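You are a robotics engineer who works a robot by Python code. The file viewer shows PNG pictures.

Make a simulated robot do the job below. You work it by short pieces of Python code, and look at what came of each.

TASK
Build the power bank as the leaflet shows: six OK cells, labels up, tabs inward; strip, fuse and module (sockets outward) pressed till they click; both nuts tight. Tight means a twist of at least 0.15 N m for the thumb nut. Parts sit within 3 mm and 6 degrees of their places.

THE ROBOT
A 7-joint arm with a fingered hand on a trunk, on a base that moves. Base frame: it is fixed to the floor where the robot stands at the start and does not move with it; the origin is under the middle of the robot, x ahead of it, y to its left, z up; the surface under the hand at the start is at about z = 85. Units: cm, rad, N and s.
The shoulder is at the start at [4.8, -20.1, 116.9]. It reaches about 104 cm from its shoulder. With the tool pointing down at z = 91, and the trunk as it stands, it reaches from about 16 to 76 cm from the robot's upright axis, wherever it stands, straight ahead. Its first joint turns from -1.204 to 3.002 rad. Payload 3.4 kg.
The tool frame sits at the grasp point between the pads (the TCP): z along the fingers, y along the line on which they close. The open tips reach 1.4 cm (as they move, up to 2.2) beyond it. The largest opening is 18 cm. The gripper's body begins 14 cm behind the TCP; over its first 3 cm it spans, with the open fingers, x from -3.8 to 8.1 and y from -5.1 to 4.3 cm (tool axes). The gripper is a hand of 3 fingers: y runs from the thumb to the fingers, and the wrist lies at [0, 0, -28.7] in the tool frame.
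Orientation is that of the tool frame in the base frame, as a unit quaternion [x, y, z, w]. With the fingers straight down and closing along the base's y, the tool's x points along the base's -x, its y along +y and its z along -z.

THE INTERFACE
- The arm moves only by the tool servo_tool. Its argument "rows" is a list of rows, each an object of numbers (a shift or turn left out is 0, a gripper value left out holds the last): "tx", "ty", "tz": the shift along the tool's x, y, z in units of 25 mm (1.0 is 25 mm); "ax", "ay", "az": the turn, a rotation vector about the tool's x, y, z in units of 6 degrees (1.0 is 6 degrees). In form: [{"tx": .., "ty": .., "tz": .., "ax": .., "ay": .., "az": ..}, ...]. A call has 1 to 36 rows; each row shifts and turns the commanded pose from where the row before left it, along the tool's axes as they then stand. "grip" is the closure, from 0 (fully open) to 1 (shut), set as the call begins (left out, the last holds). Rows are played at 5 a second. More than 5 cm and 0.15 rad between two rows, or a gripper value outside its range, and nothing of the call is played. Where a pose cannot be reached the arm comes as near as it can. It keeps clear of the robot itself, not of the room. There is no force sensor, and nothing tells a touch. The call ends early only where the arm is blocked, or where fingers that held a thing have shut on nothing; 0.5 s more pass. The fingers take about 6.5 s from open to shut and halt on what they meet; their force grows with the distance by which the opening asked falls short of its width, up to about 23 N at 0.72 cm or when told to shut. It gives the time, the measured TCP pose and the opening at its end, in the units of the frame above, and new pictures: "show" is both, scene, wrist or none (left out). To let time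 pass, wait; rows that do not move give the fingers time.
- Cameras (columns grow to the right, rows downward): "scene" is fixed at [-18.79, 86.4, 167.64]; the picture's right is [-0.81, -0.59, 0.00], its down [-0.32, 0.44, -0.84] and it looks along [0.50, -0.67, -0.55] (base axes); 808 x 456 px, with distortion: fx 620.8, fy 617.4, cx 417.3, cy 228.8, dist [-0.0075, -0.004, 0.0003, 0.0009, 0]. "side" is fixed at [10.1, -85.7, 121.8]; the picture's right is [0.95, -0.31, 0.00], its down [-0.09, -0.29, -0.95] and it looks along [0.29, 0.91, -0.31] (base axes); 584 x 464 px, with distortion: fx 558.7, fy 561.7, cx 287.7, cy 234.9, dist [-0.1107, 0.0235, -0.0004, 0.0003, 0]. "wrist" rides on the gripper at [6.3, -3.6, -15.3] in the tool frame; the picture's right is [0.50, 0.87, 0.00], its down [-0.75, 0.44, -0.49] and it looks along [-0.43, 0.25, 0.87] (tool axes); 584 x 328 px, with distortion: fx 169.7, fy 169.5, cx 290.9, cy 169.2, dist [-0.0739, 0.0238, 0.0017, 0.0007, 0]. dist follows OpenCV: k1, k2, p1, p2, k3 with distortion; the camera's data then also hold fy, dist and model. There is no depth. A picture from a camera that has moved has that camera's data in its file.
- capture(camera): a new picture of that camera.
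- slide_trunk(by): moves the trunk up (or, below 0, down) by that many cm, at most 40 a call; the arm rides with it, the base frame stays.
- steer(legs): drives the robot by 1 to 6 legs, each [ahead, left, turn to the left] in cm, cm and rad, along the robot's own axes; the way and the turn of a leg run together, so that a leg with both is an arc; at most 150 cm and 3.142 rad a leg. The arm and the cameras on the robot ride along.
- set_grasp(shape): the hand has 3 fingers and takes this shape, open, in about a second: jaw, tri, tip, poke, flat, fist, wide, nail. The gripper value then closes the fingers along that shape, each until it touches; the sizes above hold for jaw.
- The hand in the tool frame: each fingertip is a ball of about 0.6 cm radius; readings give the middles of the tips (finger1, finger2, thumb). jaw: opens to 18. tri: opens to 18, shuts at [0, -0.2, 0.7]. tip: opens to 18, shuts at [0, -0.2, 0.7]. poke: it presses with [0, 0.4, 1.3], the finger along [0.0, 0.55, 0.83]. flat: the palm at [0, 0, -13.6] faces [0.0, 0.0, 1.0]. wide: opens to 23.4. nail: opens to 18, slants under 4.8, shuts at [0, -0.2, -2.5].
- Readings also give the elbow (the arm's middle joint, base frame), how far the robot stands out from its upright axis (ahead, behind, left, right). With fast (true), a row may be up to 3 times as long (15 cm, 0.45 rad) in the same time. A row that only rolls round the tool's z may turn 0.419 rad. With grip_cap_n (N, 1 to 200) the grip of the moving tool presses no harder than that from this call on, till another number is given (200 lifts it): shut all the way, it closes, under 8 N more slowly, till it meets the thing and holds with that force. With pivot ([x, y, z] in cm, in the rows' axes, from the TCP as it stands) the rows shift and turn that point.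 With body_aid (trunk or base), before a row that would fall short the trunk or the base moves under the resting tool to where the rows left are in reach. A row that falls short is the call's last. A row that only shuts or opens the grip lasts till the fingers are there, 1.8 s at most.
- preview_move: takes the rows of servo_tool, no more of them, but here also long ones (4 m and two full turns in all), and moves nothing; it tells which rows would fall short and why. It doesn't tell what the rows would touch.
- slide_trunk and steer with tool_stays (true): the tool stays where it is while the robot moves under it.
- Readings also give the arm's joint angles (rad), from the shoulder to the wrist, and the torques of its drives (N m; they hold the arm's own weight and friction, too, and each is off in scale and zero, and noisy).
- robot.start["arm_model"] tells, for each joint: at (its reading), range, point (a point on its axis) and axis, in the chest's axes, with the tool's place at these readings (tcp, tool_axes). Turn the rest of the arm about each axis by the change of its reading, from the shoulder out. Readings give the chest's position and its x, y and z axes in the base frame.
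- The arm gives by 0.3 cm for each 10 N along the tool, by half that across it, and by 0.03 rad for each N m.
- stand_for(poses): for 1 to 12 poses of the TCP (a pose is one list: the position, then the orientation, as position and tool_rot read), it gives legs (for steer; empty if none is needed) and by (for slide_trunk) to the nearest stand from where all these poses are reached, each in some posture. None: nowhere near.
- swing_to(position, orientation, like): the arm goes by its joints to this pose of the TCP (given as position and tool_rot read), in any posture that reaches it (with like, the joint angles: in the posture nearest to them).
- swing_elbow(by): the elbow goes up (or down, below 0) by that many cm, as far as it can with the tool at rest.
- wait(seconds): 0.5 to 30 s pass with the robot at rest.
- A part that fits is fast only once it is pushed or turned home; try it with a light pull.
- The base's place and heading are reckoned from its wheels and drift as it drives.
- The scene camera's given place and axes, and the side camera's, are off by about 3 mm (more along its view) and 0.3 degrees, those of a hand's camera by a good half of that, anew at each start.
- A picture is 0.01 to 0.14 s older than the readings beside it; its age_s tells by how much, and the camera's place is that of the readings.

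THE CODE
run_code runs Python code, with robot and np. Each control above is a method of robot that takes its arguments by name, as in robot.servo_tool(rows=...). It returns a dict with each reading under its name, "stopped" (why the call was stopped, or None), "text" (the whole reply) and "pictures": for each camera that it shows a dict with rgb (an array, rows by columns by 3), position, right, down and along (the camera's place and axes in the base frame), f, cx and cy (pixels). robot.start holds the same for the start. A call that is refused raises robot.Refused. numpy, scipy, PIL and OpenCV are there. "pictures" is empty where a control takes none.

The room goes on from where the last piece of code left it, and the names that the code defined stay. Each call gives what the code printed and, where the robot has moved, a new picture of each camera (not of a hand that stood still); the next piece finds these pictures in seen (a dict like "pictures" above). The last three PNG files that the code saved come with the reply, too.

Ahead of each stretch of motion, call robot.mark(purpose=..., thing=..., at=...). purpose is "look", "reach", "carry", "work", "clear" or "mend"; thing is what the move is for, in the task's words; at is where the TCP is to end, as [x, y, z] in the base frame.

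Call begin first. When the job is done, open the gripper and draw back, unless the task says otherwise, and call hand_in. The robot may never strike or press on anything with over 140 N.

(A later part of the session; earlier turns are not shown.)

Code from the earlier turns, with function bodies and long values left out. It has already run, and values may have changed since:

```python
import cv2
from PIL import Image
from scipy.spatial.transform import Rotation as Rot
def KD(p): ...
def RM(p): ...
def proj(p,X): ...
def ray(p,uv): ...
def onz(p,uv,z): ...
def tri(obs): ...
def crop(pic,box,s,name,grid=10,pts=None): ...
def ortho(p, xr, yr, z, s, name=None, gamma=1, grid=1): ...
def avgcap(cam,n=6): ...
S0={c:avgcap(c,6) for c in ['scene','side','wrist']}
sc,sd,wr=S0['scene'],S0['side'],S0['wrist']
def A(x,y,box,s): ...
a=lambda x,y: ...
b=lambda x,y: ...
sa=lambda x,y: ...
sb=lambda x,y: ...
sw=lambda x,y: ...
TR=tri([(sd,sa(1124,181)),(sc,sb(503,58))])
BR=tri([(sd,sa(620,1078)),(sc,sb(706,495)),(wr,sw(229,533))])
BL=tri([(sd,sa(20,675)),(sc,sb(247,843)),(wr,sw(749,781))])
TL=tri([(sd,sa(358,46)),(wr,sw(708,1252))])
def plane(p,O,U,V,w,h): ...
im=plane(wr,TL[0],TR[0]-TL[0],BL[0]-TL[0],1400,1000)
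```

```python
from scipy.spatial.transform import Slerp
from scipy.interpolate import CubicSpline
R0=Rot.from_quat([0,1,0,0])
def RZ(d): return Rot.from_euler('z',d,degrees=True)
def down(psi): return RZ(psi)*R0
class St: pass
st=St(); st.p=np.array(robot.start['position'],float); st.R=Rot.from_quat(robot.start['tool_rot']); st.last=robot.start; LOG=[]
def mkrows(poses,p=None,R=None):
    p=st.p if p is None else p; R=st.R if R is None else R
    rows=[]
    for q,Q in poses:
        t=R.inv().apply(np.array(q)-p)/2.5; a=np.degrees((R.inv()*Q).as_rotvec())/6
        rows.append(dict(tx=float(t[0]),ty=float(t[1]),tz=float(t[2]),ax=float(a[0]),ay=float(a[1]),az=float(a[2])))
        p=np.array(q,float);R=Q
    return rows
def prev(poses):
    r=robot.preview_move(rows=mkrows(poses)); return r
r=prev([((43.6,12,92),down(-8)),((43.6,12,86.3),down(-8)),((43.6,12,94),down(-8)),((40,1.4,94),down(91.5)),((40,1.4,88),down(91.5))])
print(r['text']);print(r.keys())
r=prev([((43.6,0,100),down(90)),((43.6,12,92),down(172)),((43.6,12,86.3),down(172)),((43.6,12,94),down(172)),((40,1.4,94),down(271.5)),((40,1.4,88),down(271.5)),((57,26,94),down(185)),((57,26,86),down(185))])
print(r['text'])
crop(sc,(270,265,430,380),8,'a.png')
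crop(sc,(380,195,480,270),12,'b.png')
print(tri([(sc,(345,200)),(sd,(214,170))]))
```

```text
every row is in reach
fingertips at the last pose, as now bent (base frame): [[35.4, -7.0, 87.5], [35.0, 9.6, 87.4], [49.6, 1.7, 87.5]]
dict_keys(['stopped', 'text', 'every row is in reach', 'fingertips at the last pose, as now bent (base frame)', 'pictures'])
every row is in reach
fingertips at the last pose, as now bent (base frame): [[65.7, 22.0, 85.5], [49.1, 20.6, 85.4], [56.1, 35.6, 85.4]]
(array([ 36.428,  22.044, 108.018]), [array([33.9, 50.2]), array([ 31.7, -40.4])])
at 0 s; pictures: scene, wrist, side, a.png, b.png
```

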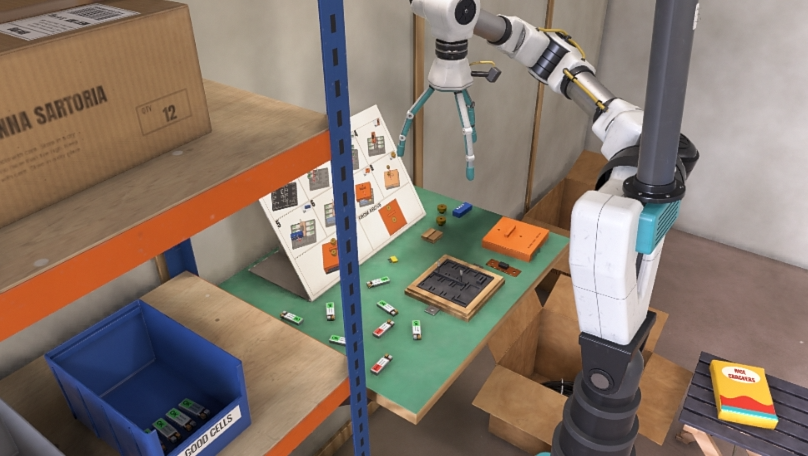

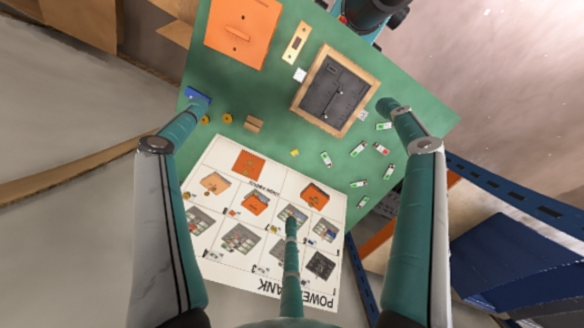

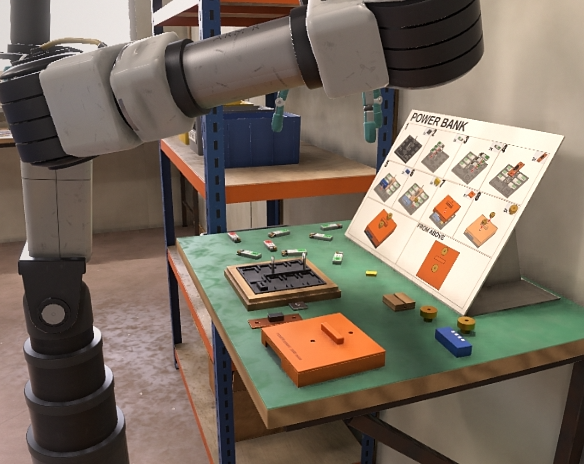

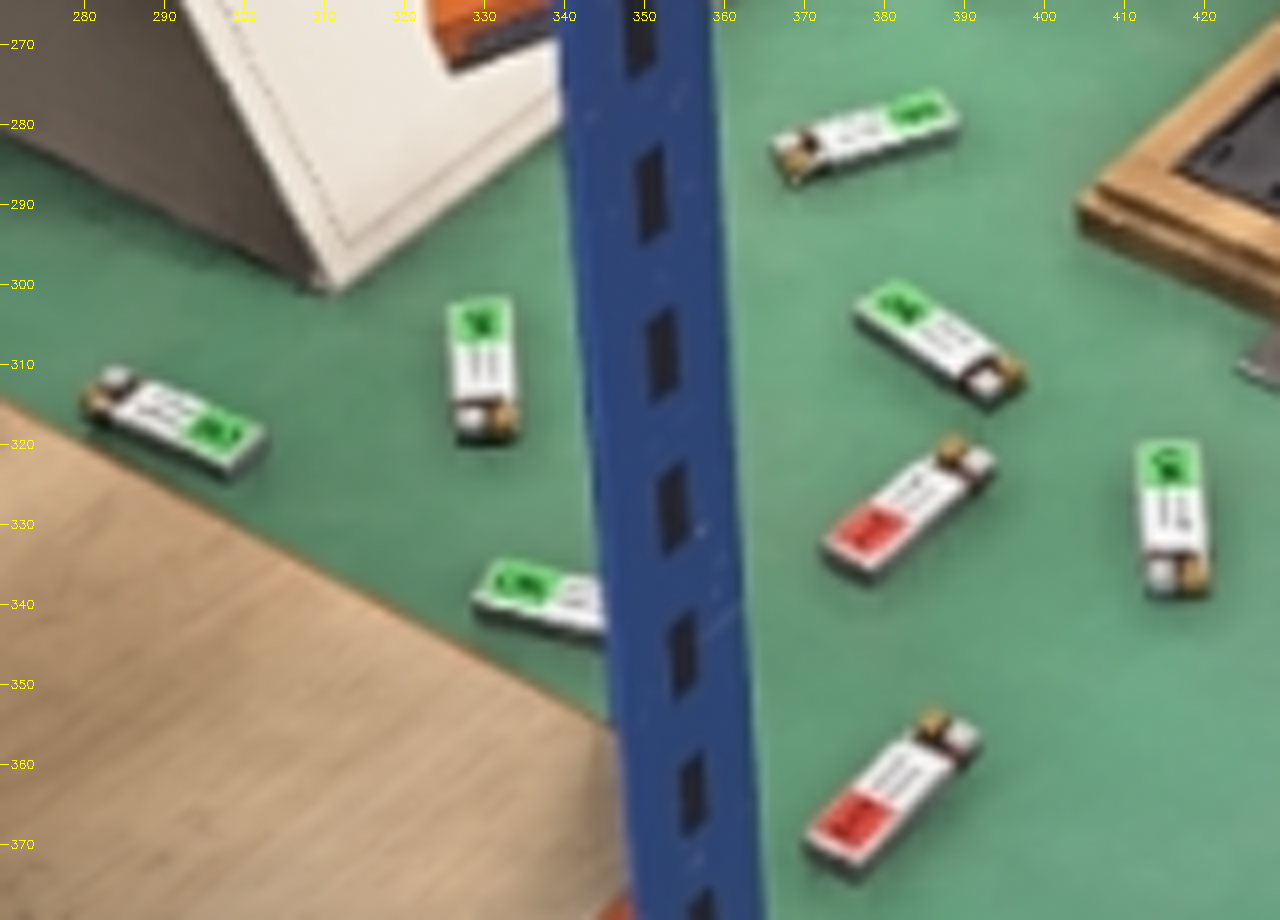

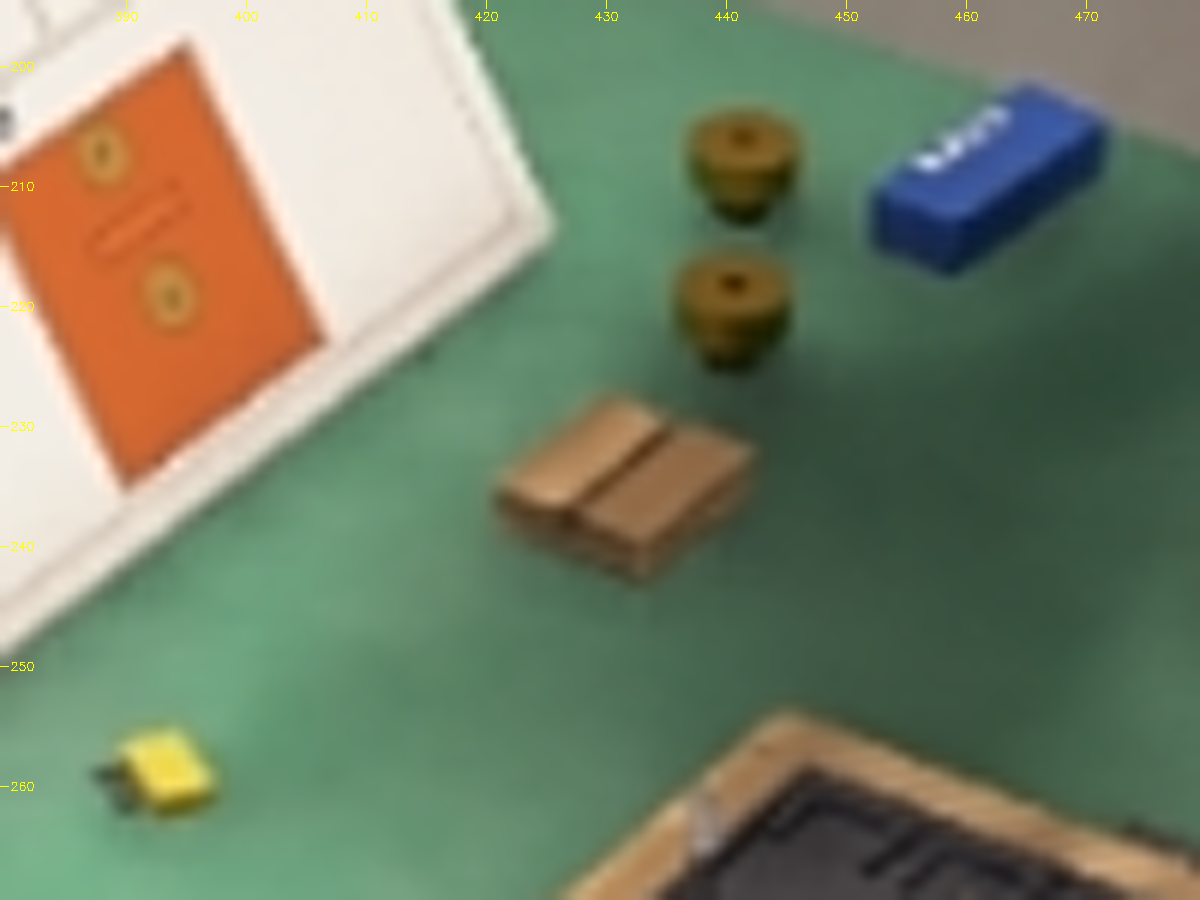

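```python
crop(sc,(150,0,560,330),3,'a.png',grid=20)
crop(sd,(140,0,500,250),3,'b.png',grid=20)
am=robot.start['arm_model']
def fk(q,r=None):
    r=r or st.last
    C=np.array(r['chest axes']).T;c0=np.array(r['chest position'])
    Rr=np.eye(3);t=np.zeros(3);pts=[];axs=[]
    for i in range(7):
        a=np.array(am['axis'][i]);a/=np.linalg.norm(a);p=np.array(am['point'][i])
        pts.append(C@(Rr@p+t)+c0);axs.append(C@Rr@a)
        Q=Rot.from_rotvec(a*(q[i]-am['at'][i])).as_matrix()
        t=t+Rr@(p-Q@p);Rr=Rr@Q
    return C@(Rr@np.array(am['tcp'])+t)+c0, C@Rr@np.array(am['tool_axes']).T, np.array(pts),np.array(axs)
o=fk(robot.start['joint angles']);print(*o,sep='\n')
print(proj(sd,o[2]),proj(sc,o[2]))
```

```text
[ 43.019  -8.754 112.68 ]
[[-1.     0.001  0.002]
 [ 0.001  1.    -0.003]
 [-0.002 -0.003 -1.   ]]
[[  4.79  -12.57  117.001]
 [  4.792 -20.06  116.994]
 [ 13.943 -26.78  119.086]
 [ 36.746 -40.012 125.487]
 [ 42.652 -31.522 131.184]
 [ 42.971  -8.659 141.405]
 [ 42.978  -8.672 135.897]]
[[-0.    -1.     0.   ]
 [ 0.223  0.    -0.975]
 [ 0.793 -0.582  0.181]
 [-0.412 -0.293  0.863]
 [ 0.275  0.863  0.424]
 [-0.952  0.304 -0.003]
 [ 0.002 -0.003 -1.   ]]
[[ 59.837 101.117]
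 [ 55.155 105.996]
 [142.882  86.173]
 [415.091  14.736]
 [425.504 -35.449]
 [342.219 -89.903]
 [341.563 -47.468]] [[648.833 176.795]
 [663.017 160.864]
 [629.007 125.58 ]
 [554.786  53.88 ]
 [514.308  31.996]
 [454.396   2.541]
 [453.401  33.891]]
at 0 s; pictures: a.png, b.png
```

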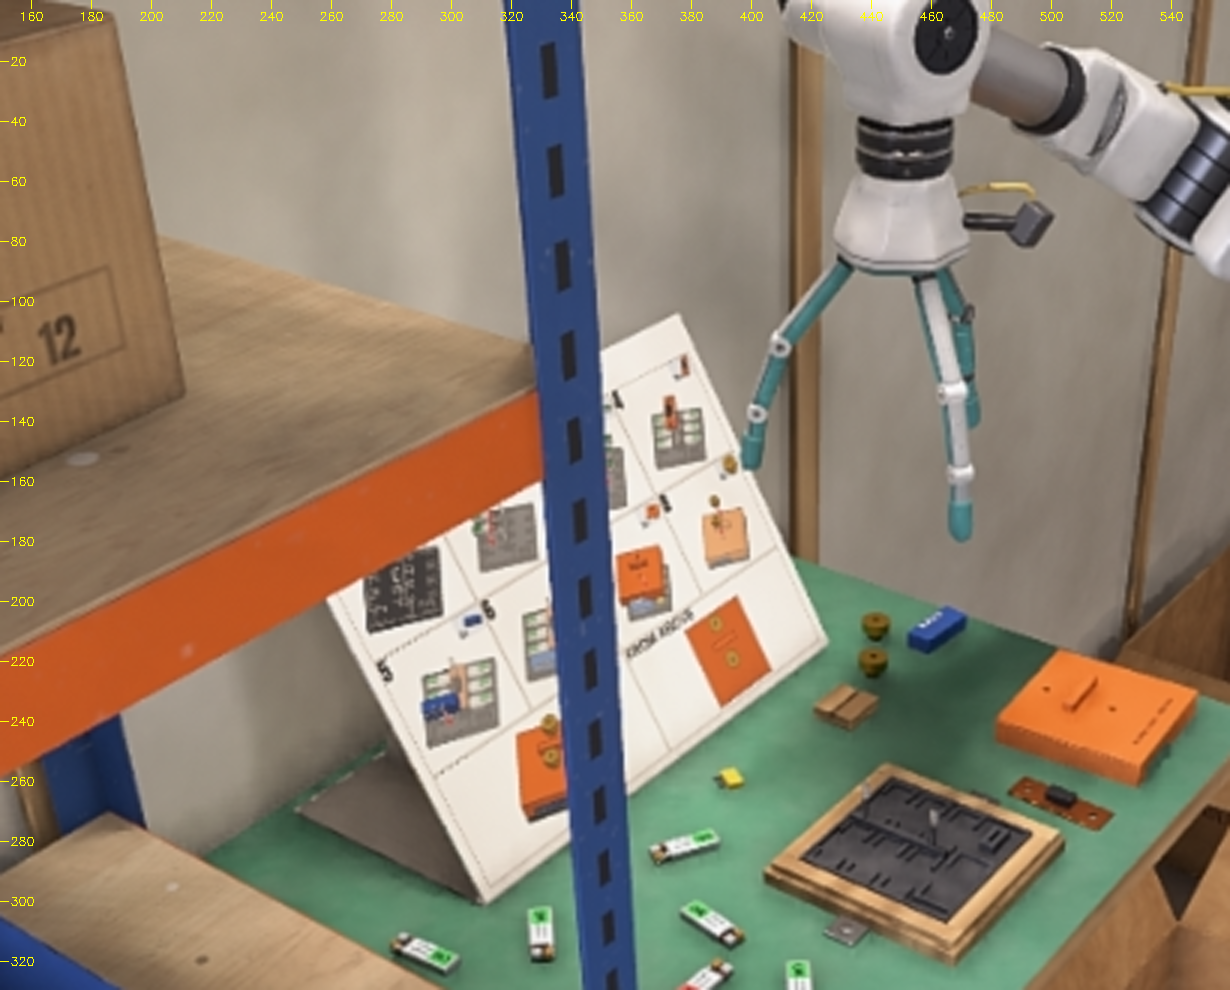

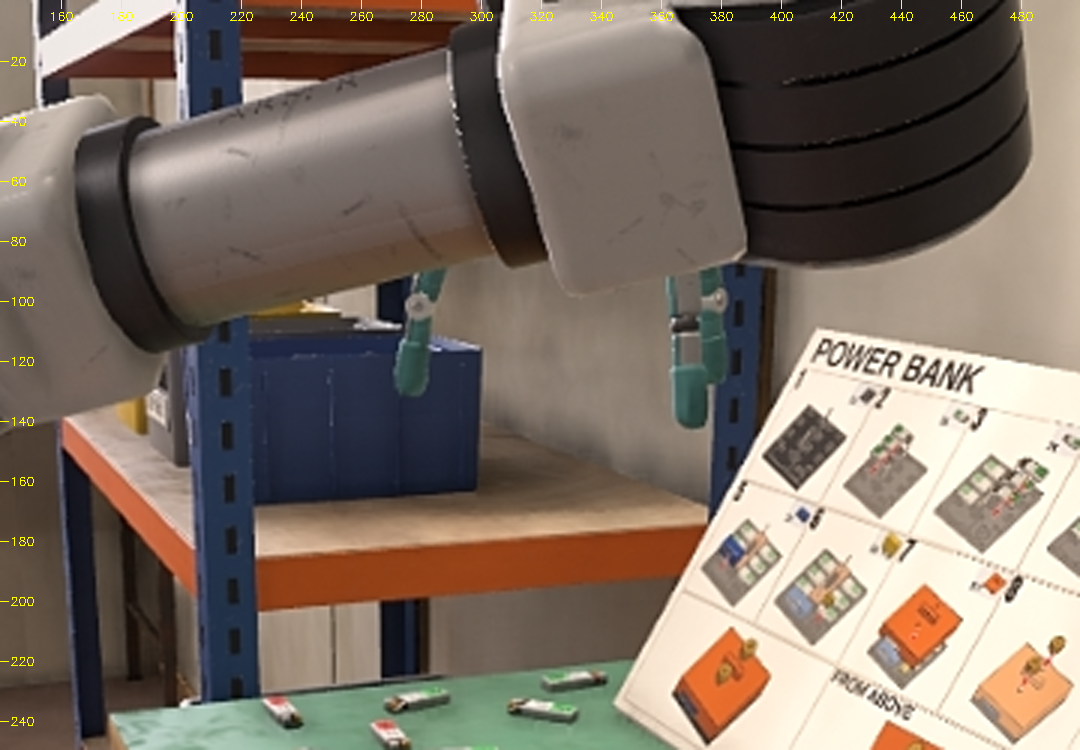

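```python
def path(way,vmax=3.2,wmax=7.5,nmin=3):
    """smooth path from commanded pose through way=[(p,R),...]; corners are rounded; eased"""
    Ps=[st.p]+[np.array(w[0],float) for w in way];Rs=[st.R]+[w[1] for w in way]
    cost=[max(np.linalg.norm(Ps[i+1]-Ps[i])/vmax,np.degrees((Rs[i].inv()*Rs[i+1]).magnitude())/wmax,1e-3) for i in range(len(way))]
    s=np.r_[0,np.cumsum(cost)];L=s[-1]
    n=max(nmin,int(np.ceil(L+2.5)))
    v=np.minimum(1,np.minimum(np.arange(1,n+1)/2.5,np.arange(n,0,-1)/3.5));u=np.cumsum(v)/v.sum()*L;u[-1]=L
    sl=Slerp(s,Rot.concatenate(Rs));Ps=np.array(Ps)
    f=lambda x:np.array([np.interp(x,s,Ps[:,k]) for k in range(3)]).T
    out=[]
    for x in u:
        h=min(0.6,x,L-x);out.append((f(np.linspace(x-h,x+h,9)).mean(0),sl(min(x,L))))
    return out
def rep(r):
    R=Rot.from_quat(r['tool_rot']);e=np.degrees((R*st.R.inv()).as_rotvec())
    print('t',r['time_s'],'pos',r['position'],'err',np.array(r['position'])-st.p,'rot err',e,'w',r['grip_width'],'stop',r['stopped'])
    print('   tips',r['fingertips'],'q',r['joint angles'],'tau',r['joint torques'])
def play(poses,grip=None,cap=None,show=None,quiet=False):
    for i in range(0,len(poses),36):
        ch=poses[i:i+36];kw=dict(rows=mkrows(ch))
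        if grip is not None: kw['grip']=float(grip)
        if cap is not None: kw['grip_cap_n']=cap
        if show: kw['show']=show
        r=robot.servo_tool(**kw);st.p=np.array(ch[-1][0],float);st.R=ch[-1][1];st.last=r
        LOG.append((st.p.copy(),st.R,grip,{k:v for k,v in r.items() if k!='pictures'}))
        if r['stopped']: print(r['text']);break
    if not quiet: rep(r)
    return r
def go(way,grip=None,cap=None,quiet=False,**k): return play(path(way,**k),grip,cap,quiet=quiet)
def hold(n=1,grip=None,cap=None,quiet=False): return play([(st.p,st.R)]*n,grip,cap,quiet=quiet)
V={}
def snap(name,cams=('wrist','side','scene')):
    d={c:avgcap(c,8 if c=='wrist' else 2) for c in cams};d['r']=st.last;d['cmd']=(st.p.copy(),st.R);V[name]=d;return d
S0['r']=robot.start;S0['cmd']=(st.p.copy(),st.R);V['s0']=S0
robot.mark(purpose='reach',thing='first OK cell',at=[43.6,12.4,86.4])
r=go([((43.6,2.5,96),down(-3))],grip=0.72,vmax=2.2)
print(r['text'])
v=snap('v1');crop(v['wrist'],(150,0,450,240),4,'a.png',grid=20)
ortho(v['wrist'],(28,44),(-10,6),86.5,70,'b.png',gamma=.7)
```

```text
t 3.6 pos [43.52, 2.56, 96.28] err [-0.08  0.06  0.28] rot err [-0.223  0.235  0.021] w 4.85 stop None
   tips [[2.74, 1.5, 0.77], [-2.62, 1.51, 0.83], [0.01, -3.09, 0.76]] q [1.937, 0.412, -1.676, 1.819, -1.332, 1.52, 3.011] tau [21.26, 0.42, 10.25, -2.66, 0.99, -0.02, -0.02]
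time_s: 3.6
position: [43.52, 2.56, 96.28]
tool_rot: [0.026, 1.0, -0.002, -0.002]
grip_width: 4.85
shape: jaw
fingertips: [[2.74, 1.5, 0.77], [-2.62, 1.51, 0.83], [0.01, -3.09, 0.76]]
joint angles: [1.937, 0.412, -1.676, 1.819, -1.332, 1.52, 3.011]
joint torques: [21.26, 0.42, 10.25, -2.66, 0.99, -0.02, -0.02]
elbow: [40.2, -32.49, 126.25]
joints allow a turn about the tool's z of: [0.0, -5.934]
trunk travel left (down, up): [-27.6, 26.6]
robot x, y, heading: [0.1, -0.16, 0.003]
stands out: [54.5, 25.5, 23.7, 39.4]
chest position: [3.23, -0.28, 117.03]
chest axes: [[0.9952, 0.0003, -0.0983], [0.0, 1.0, 0.0027], [0.0983, -0.0027, 0.9952]]
at 4 s; pictures: scene, wrist, side, a.png, b.png
```

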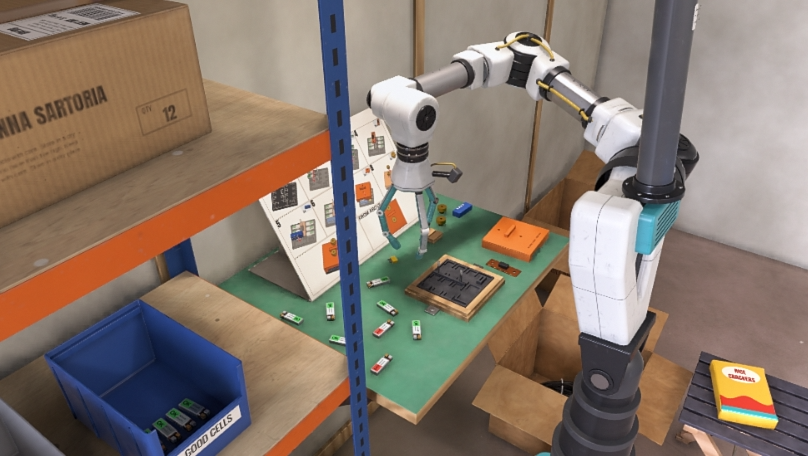

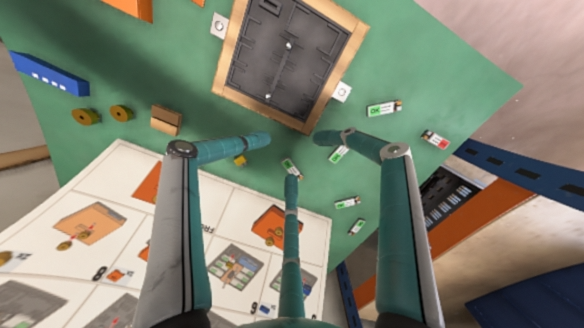

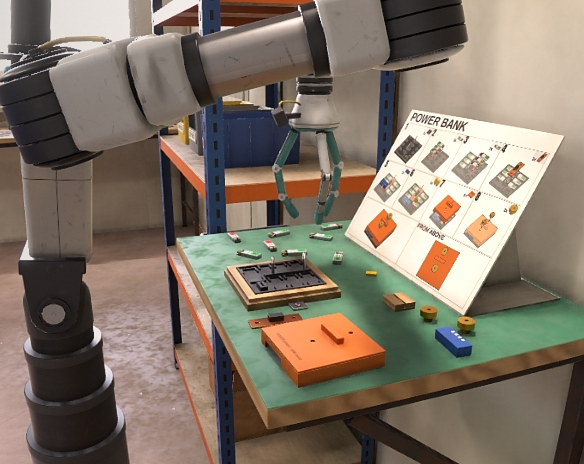

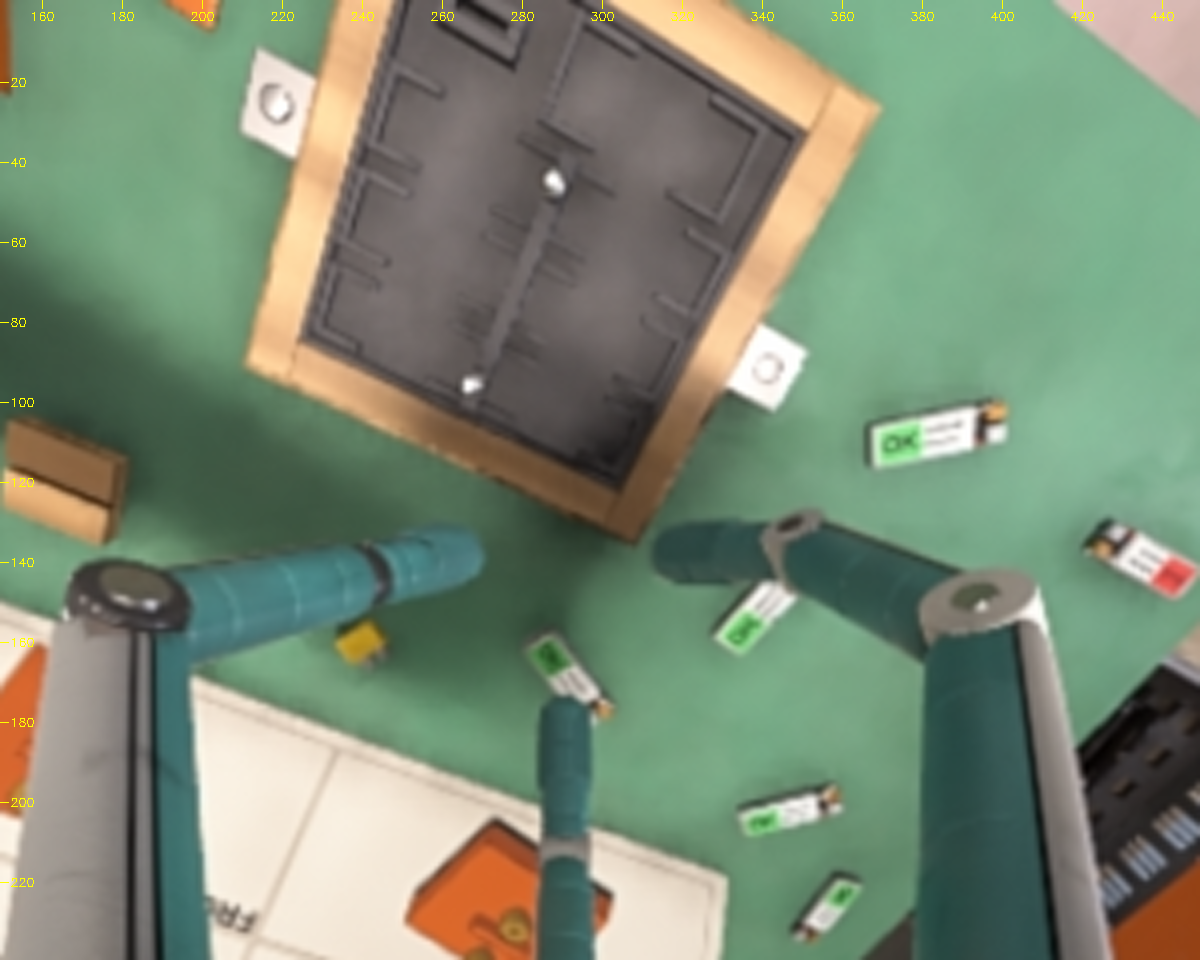

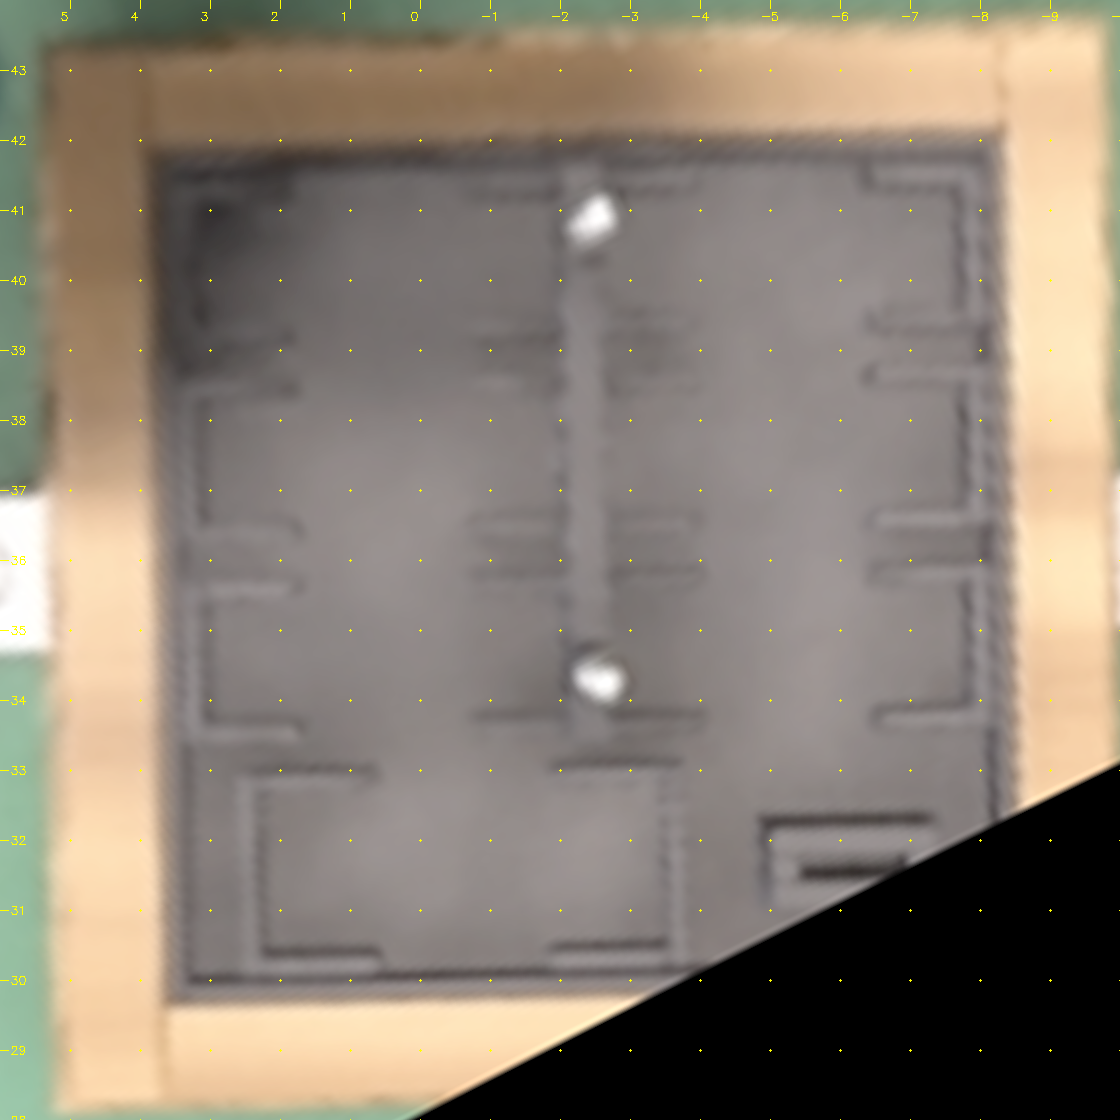

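```python
r=go([((43.5,12.2,89.0),down(-8))],grip=0.74,vmax=2.2)
v=snap('v2');crop(v['wrist'],(150,0,450,240),4,'a.png',grid=20)
ortho(v['wrist'],(31,48),(6,23),85.7,70,'b.png')
crop(v['side'],(230,170,350,280),10,'c.png')
```

```text
t 5.7 pos [43.45, 12.26, 89.22] err [-0.05  0.06  0.22] rot err [-0.13  -0.221  0.204] w 4.66 stop None
   tips [[2.66, 1.49, 0.8], [-2.58, 1.46, 0.83], [0.05, -2.94, 0.73]] q [2.218, 0.03, -2.178, 1.684, -0.997, 1.014, 3.019] tau [20.77, 4.37, 7.15, -3.78, 0.76, -0.15, 0.07]
at 6 s; pictures: scene, wrist, side, a.png, b.png, c.png
```

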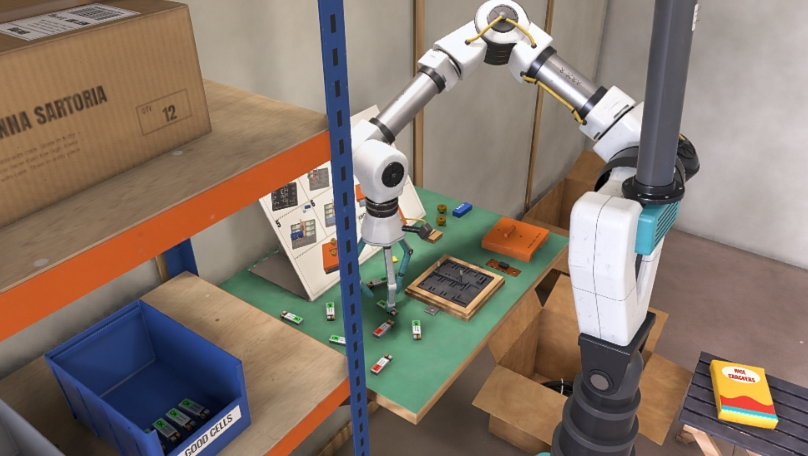

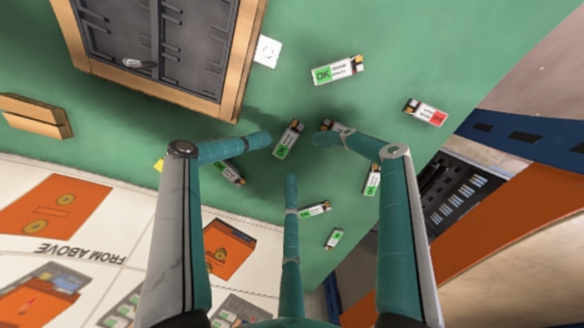

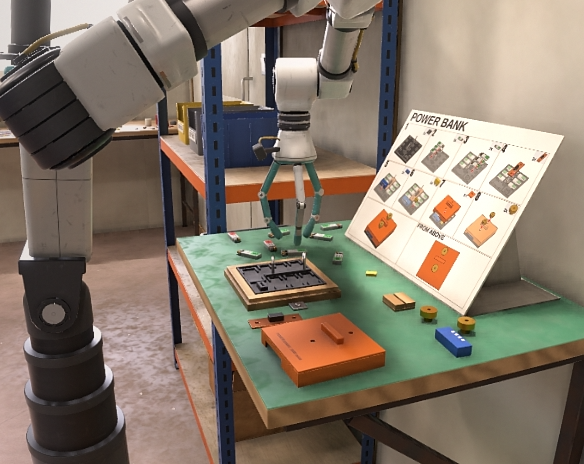

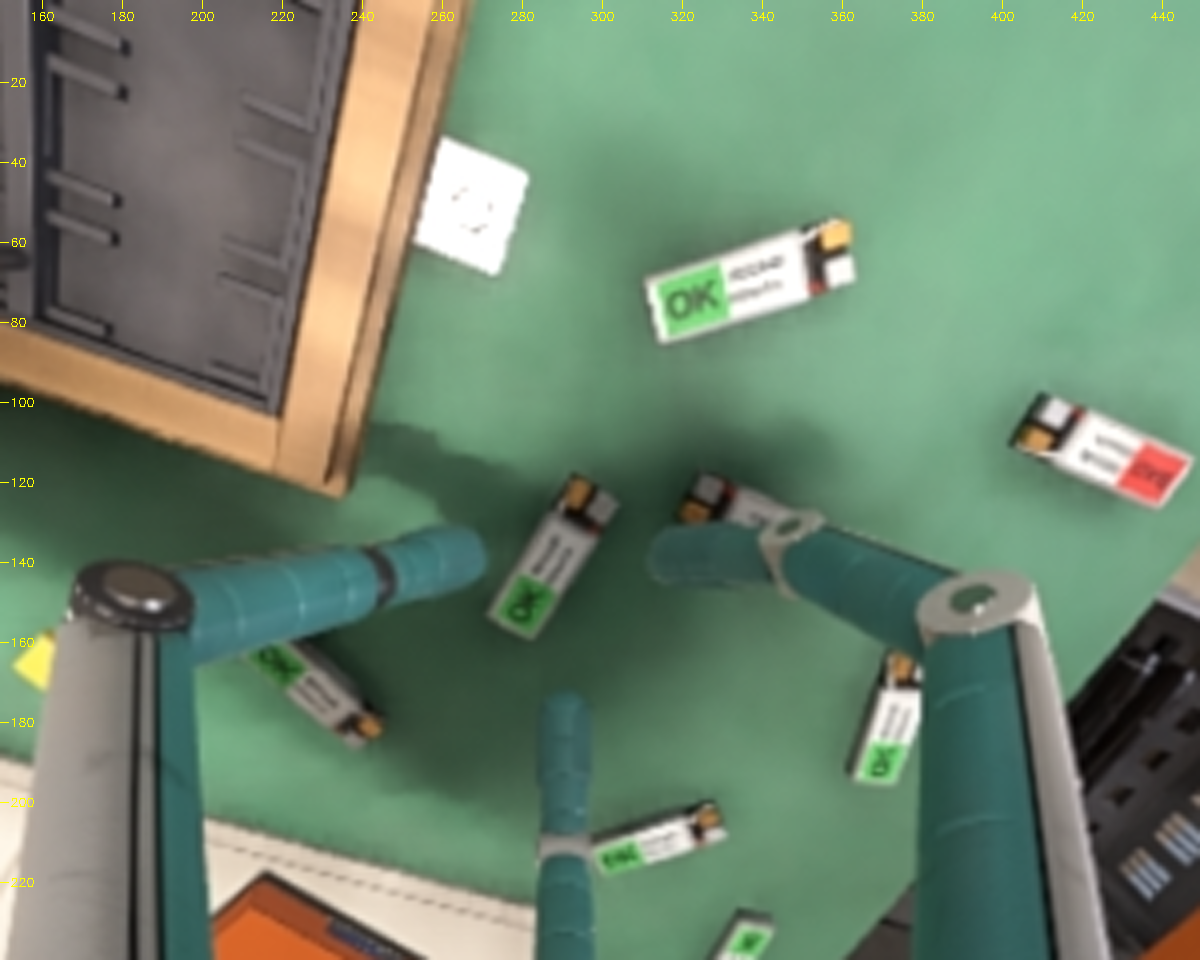

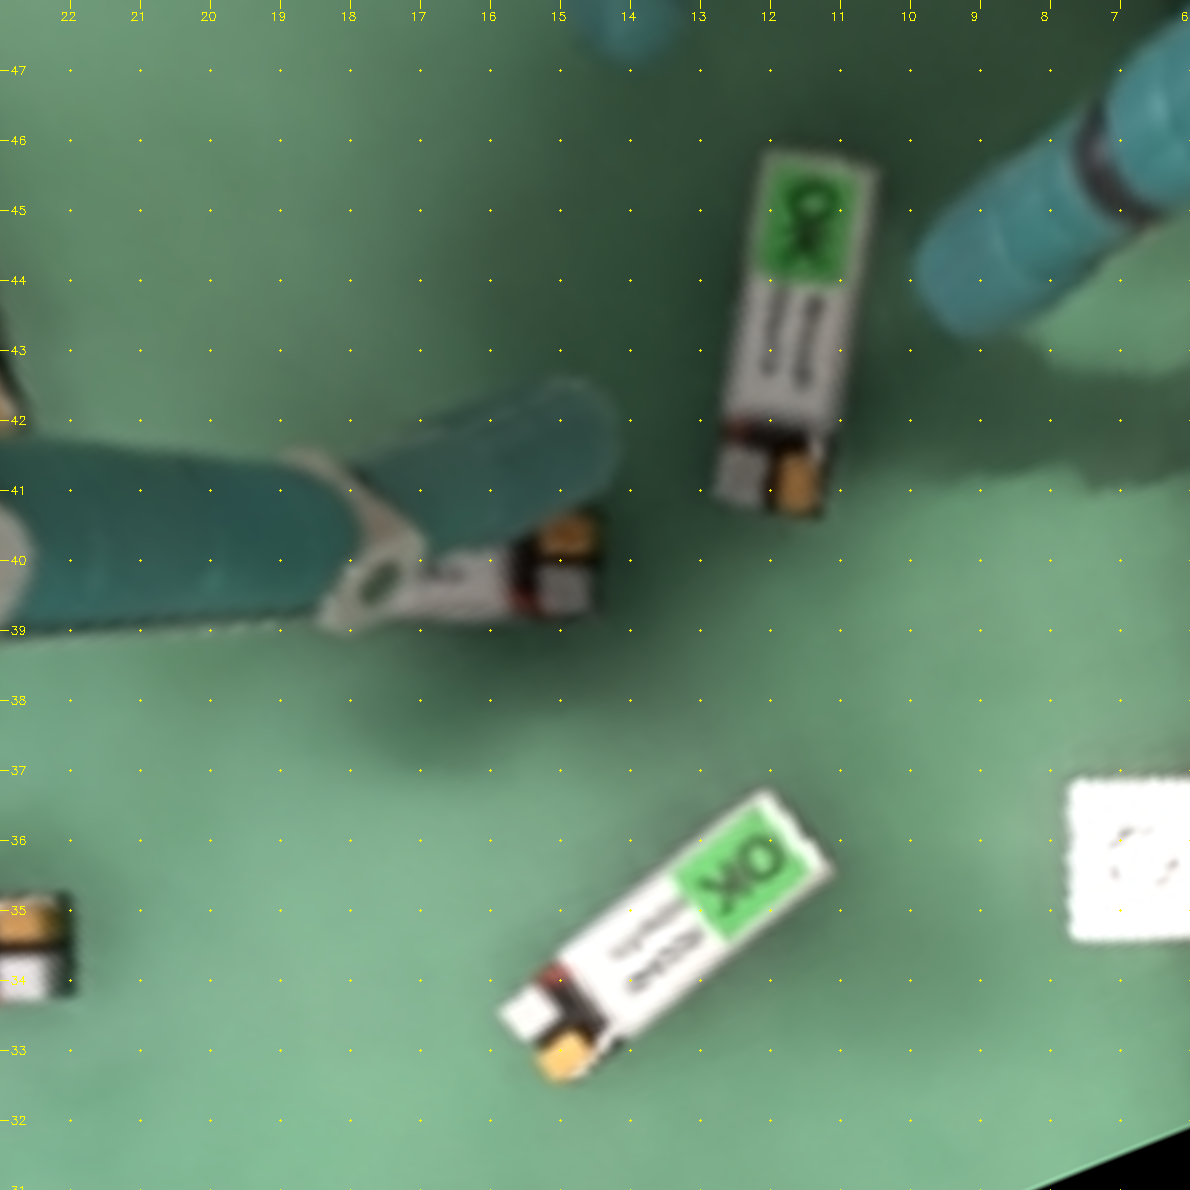

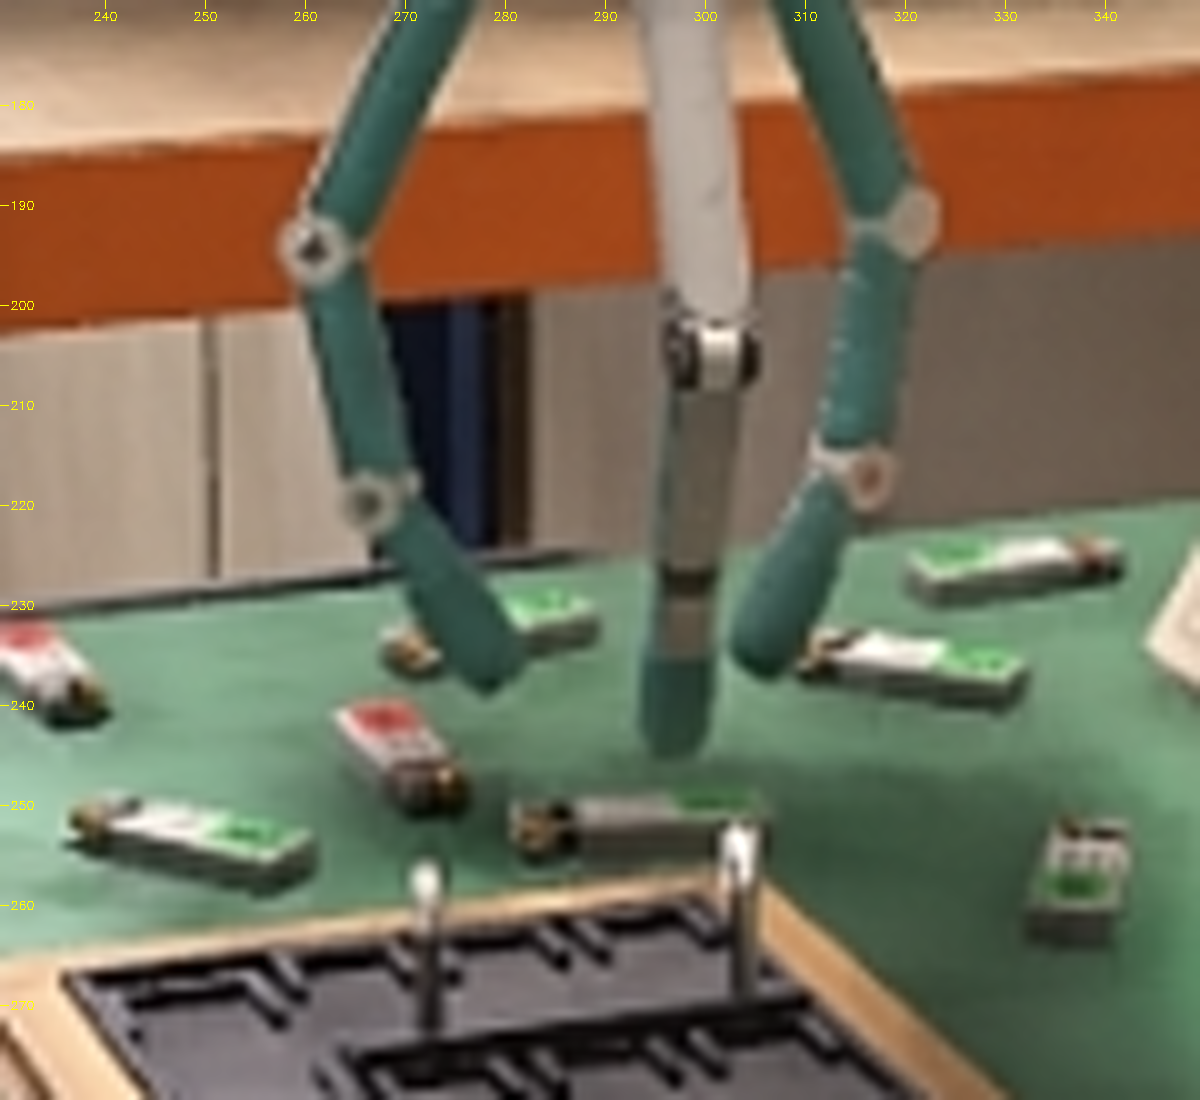

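```python
import time, os
import scipy.sparse as sp
from concurrent.futures import ThreadPoolExecutor
print(os.cpu_count())
SS=3;_G={}
def grid(p):
    k=p['rgb'].shape
    if k not in _G:
        h,w=k[:2];rng=np.random.default_rng(0)
        u,v=np.meshgrid((np.arange(w*SS)+.5)/SS-.5,(np.arange(h*SS)+.5)/SS-.5)
        jj,ii=np.meshgrid(np.arange(w*SS),np.arange(h*SS))
        u=u+((ii*0.618034)%1-.5)/SS;v=v+((jj*0.618034)%1-.5)/SS
        K,D=KD(p);n=cv2.undistortPointsIter(np.stack([u,v],-1).reshape(-1,1,2),K,D,None,None,(3,30,1e-6)).reshape(h*SS,w*SS,2)
        _G[k]=(np.ascontiguousarray(n[...,0],np.float32),np.ascontiguousarray(n[...,1],np.float32))
    return _G[k]
def Tm(R=None,t=(0,0,0)):
    T=np.eye(4);T[:3,3]=t
    if R is not None: T[:3,:3]=R.as_matrix() if isinstance(R,Rot) else R
    return T
def camT(p):
    U,_,Vt=np.linalg.svd(RM(p).T);return Tm(U@Vt,p['position'])
def withT(p,T):
    q=dict(p);q['position']=T[:3,3].copy();q['right'],q['down'],q['along']=T[:3,0].copy(),T[:3,1].copy(),T[:3,2].copy();return q
def ap(T,x): return np.asarray(x,float)@T[:3,:3].T+T[:3,3]
inv=np.linalg.inv
CORN=np.array([[i,j,k] for i in (0,1) for j in (0,1) for k in (0,1)])
def BOX(T,x0,x1,y0,y1,z0,z1,key): return ('b',T,np.array([min(x0,x1),min(y0,y1),min(z0,z1)]),np.array([max(x0,x1),max(y0,y1),max(z0,z1)]),key)
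def CYL(T,x,y,r,z0,z1,key): return ('c',T,np.array([x-r,y-r,z0]),np.array([x+r,y+r,z1]),key)
KEYS={}
def kid(k): return KEYS.setdefault(k,len(KEYS)+1)*8
def render(p,prims,roi):
    x0,y0,x1,y1=roi;gx,gy=grid(p);gx=gx[y0*SS:y1*SS,x0*SS:x1*SS];gy=gy[y0*SS:y1*SS,x0*SS:x1*SS]
    lab=np.zeros(gx.shape,np.int32);zb=np.full(gx.shape,1e9,np.float32);C=camT(p)
    UV=proj(p,np.array([ap(T,lo+CORN*(hi-lo)) for _,T,lo,hi,_ in prims]))
    for (ty,T,lo,hi,key),uv in zip(prims,UV):
        m=1+0.02*np.ptp(uv,axis=0).max()
        a0,b0=np.maximum(((uv.min(0)-m-[x0,y0])*SS),0).astype(int);a1,b1=np.minimum((uv.max(0)+m+1-[x0,y0])*SS,gx.shape[::-1]).astype(int)
        if a1<=a0 or b1<=b0: continue
        M=(inv(T)@C).astype(np.float32);o=M[:3,3];X=gx[b0:b1,a0:a1];Y=gy[b0:b1,a0:a1];lo=lo.astype(np.float32);hi=hi.astype(np.float32)
        d=[M[k,0]*X+M[k,1]*Y+(M[k,2]+np.float32(1e-9)) for k in range(3)]
        def slab(k):
            i=1/d[k];ta=(lo[k]-o[k])*i;tb=(hi[k]-o[k])*i;return np.minimum(ta,tb),np.maximum(ta,tb)
        with np.errstate(all='ignore'):
            n2,f2=slab(2)
            if ty=='b':
                n0,f0=slab(0);n1,f1=slab(1);ns=np.maximum(n0,n1);fs=np.minimum(f0,f1);face=np.where(n2>=ns,0,np.where(n0>n1,1,2))
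            else:
                c=(lo+hi)/2;rr=(hi[0]-lo[0])/2;ox=o[0]-c[0];oy=o[1]-c[1];aa=d[0]**2+d[1]**2;bb=-(ox*d[0]+oy*d[1])/aa
                cr=(ox*d[1]-oy*d[0])/np.sqrt(aa);ds=(rr*rr-cr*cr)/aa;sq=np.sqrt(np.maximum(ds,0));ns=np.where(ds>0,bb-sq,1e9);fs=bb+sq
                face=np.where(n2>=ns,0,1 if rr<.5 else 1+np.clip((cr/rr+1)*1.5,0,2).astype(np.int32))
            tn=np.maximum(ns,n2);Z=zb[b0:b1,a0:a1];hit=(tn<=np.minimum(fs,f2))&(tn<Z)&(tn>0)
        Z[hit]=tn[hit];lab[b0:b1,a0:a1][hit]=face[hit]+kid(key)
    return lab
def gb(a,s): return cv2.GaussianBlur(a,(0,0),s,borderType=cv2.BORDER_REFLECT)
def dsamp(a,sig): return gb(cv2.resize(a,(a.shape[1]//SS,a.shape[0]//SS),interpolation=cv2.INTER_AREA),sig)
def toolT(r): return Tm(Rot.from_quat(r['tool_rot']),r['position'])
def finger_pts(tip):
    tip=np.array(tip,float);rr=np.hypot(*tip[:2]);u=np.r_[tip[:2]/rr,0];Z=np.array([0,0,1.])
    k2=np.interp(rr,[.7,3,9.6],[2.9,4.9,9.0]);k1=np.interp(rr,[.7,3,9.6],[4.9,5.9,7.7])
    return [tip,u*k2+Z*np.interp(rr,[.7,3,9.6],[-1.7,-2.1,-2.6]),u*k1+Z*-6.6,u*3.0+Z*-13.8]
def fmask(p,Tt,tips,grow=.25):
    m=np.ones(p['rgb'].shape[:2],np.uint8)
    for tip in tips:
        f=finger_pts(tip)
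        for (a_,b_),(r0,r1) in zip(zip(f[:-1],f[1:]),[(.6,.95),(.95,1.2),(1.2,1.3)]):
            for s in np.linspace(0,1,16):
                X=ap(Tt,a_+(b_-a_)*s);uv=proj(p,X);dd=np.dot(X-p['position'],p['along'])
                if dd>2 and abs(uv).max()<3000: cv2.circle(m,(int(uv[0]*8),int(uv[1]*8)),int((r0+(r1-r0)*s+grow)*p['f']/dd*8),0,-1,shift=3)
    return m.astype(np.float32)
def colours(lab,img,w,sig):
    ids=np.unique(lab);B=np.stack([dsamp((lab==i).astype(np.float32),sig).ravel() for i in ids],1)
    L=np.ones(img.shape,np.float32);ww=w.ravel()[:,None];Bw=B*ww;H=Bw.T@B+0.02*np.diag(Bw.sum(0))+1e-4*np.eye(len(ids))
    for it in range(4):
        c=np.linalg.solve(H,1.02*Bw.T@(img/L).reshape(-1,3)).astype(np.float32);c=np.maximum(c,1);m=(B@c).reshape(img.shape)
        L=(gb(img*w[...,None],3.5)+.05)/(gb(m*w[...,None],3.5)+.05)
    tab=np.zeros((8*(len(KEYS)+50),3),np.float32);tab[:]=c.mean(0)
    for i,cc in zip(ids,c): tab[i//8*8:i//8*8+8]=cc*.7
    tab[ids]=c
    return tab,L
POOL=ThreadPoolExecutor(8)
def isang(n): return n.split('.')[-1] in ('a','rx','ry','rz')
def fit(par,free,views,prior=None,iters=4,show=None,verbose=False,zoom=4):
    """views: dict(cam=f(par), prims=f(par), roi, mask, deps=prefixes, sig)"""
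    par=dict(par);n=len(free)
    for it in range(iters):
        H=np.zeros((n,n));g=np.zeros(n);vis=[];cs=[]
        def one(vw):
            p=vw['cam'](par);x0,y0,x1,y1=roi=vw['roi'];sig=vw.get('sig',.7)
            img=p['rgb'][y0:y1,x0:x1].astype(np.float32);lab=render(p,vw['prims'](par),roi)
            w=cv2.dilate((dsamp((lab>0).astype(np.float32),.3)>.05).astype(np.uint8),np.ones((7,7),np.uint8)).astype(np.float32)
            if vw.get('mask') is not None: w=w*vw['mask'][y0:y1,x0:x1]
            if w.sum()<10: return None
            tab,L=colours(lab,img,w,sig);mod=dsamp(tab[lab],sig)*L
            nrm=(gb(img.mean(2),3)+25)[...,None];res=(img-mod)/nrm;e=gb((res**2).mean(2),.8);s2=max(np.mean(e[w>0]),1e-4)
            W=(w/(1+e/(4*s2)))[...,None];idx=[i for i,f in enumerate(free) if f.split('.')[0] in vw['deps']];J=[]
            px=np.linalg.norm(p['position']-vw['prims'](par)[0][1][:3,3])/p['f']
            for i in idx:
                f=free[i];h=(vw.get('astep',{}).get(f.split('.')[0],1.0)) if isang(f) else .35*px;o=[]
                for sg in (1,-1):
                    q=dict(par);q[f]+=sg*h;o.append(dsamp(tab[render(vw['cam'](q),vw['prims'](q),roi)],sig))
                j=(o[0]-o[1])/(2*h)*L/nrm*w[...,None];j=j-gb(j,3.5);J.append((j*np.sqrt(W)).ravel())
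            J=np.array(J).reshape(len(idx),-1);k=vw.get('wt',1)/(s2*25)
            return idx,J@J.T*k,J@(res*np.sqrt(W)).ravel()*k,np.hstack([img*(.5+.5*w[...,None]),mod*(.5+.5*w[...,None]),128+(img-mod)*2*w[...,None]]),s2**.5
        for o in POOL.map(one,views):
            if o is None: continue
            idx,h_,g_,vi,c_=o;H[np.ix_(idx,idx)]+=h_;g[idx]+=g_;vis.append(vi);cs.append(c_)
        if prior:
            r0=np.array(prior(par));Jp=np.array([(np.array(prior({**par,f:par[f]+1e-4}))-r0)/1e-4 for f in free]);H+=Jp@Jp.T;g-=Jp@r0
        H+=np.diag([1/100 if isang(f) else 1 for f in free])
        dx=np.linalg.solve(H,g)
        for f,d_ in zip(free,dx): par[f]+=d_
        if verbose: print(it,'rms',np.round(np.mean(cs),4),'step',np.abs([d_ for f,d_ in zip(free,dx) if not isang(f)]).max().round(3))
    par['_sd']=dict(zip(free,np.sqrt(np.diag(inv(H)))));par['_dx']=dict(zip(free,dx))
    if show:
        Wd=max(v_.shape[1] for v_ in vis);im=np.vstack([np.pad(v_,((0,1),(0,Wd-v_.shape[1]),(0,0))) for v_ in vis]);z=min(zoom,1500/max(im.shape))
        Image.fromarray(cv2.resize(np.clip(im,0,255).astype(np.uint8),None,fx=z,fy=z,interpolation=cv2.INTER_CUBIC)).save(show)
    return par
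def pr(par,names=None): print('  '.join('%s=%.3f(%.3f)'%(k,par[k],par['_sd'].get(k,0)) for k in (names or par['_sd'])))
ortho(V['v2']['wrist'],(30,46),(-11,8),86.6,65,'a.png',gamma=.7)
crop(V['v2']['wrist'],(300,45,375,95),16,'b.png')
for k in V: print(k,inv(toolT(V[k]['r']))@camT(V[k]['wrist']))
```

```text
2
s0 [[  0.499  -0.754  -0.427   6.191]
 [  0.867   0.435   0.244  -3.589]
 [  0.001  -0.492   0.871 -15.445]
 [  0.      0.      0.      1.   ]]
v1 [[  0.498  -0.754  -0.428   6.163]
 [  0.867   0.432   0.247  -3.614]
 [ -0.001  -0.494   0.869 -15.181]
 [  0.      0.      0.      1.   ]]
v2 [[  0.498  -0.755  -0.427   6.224]
 [  0.867   0.433   0.246  -3.643]
 [ -0.001  -0.493   0.87  -15.4  ]
 [  0.      0.      0.      1.   ]]
at 6 s; pictures: a.png, b.png
```

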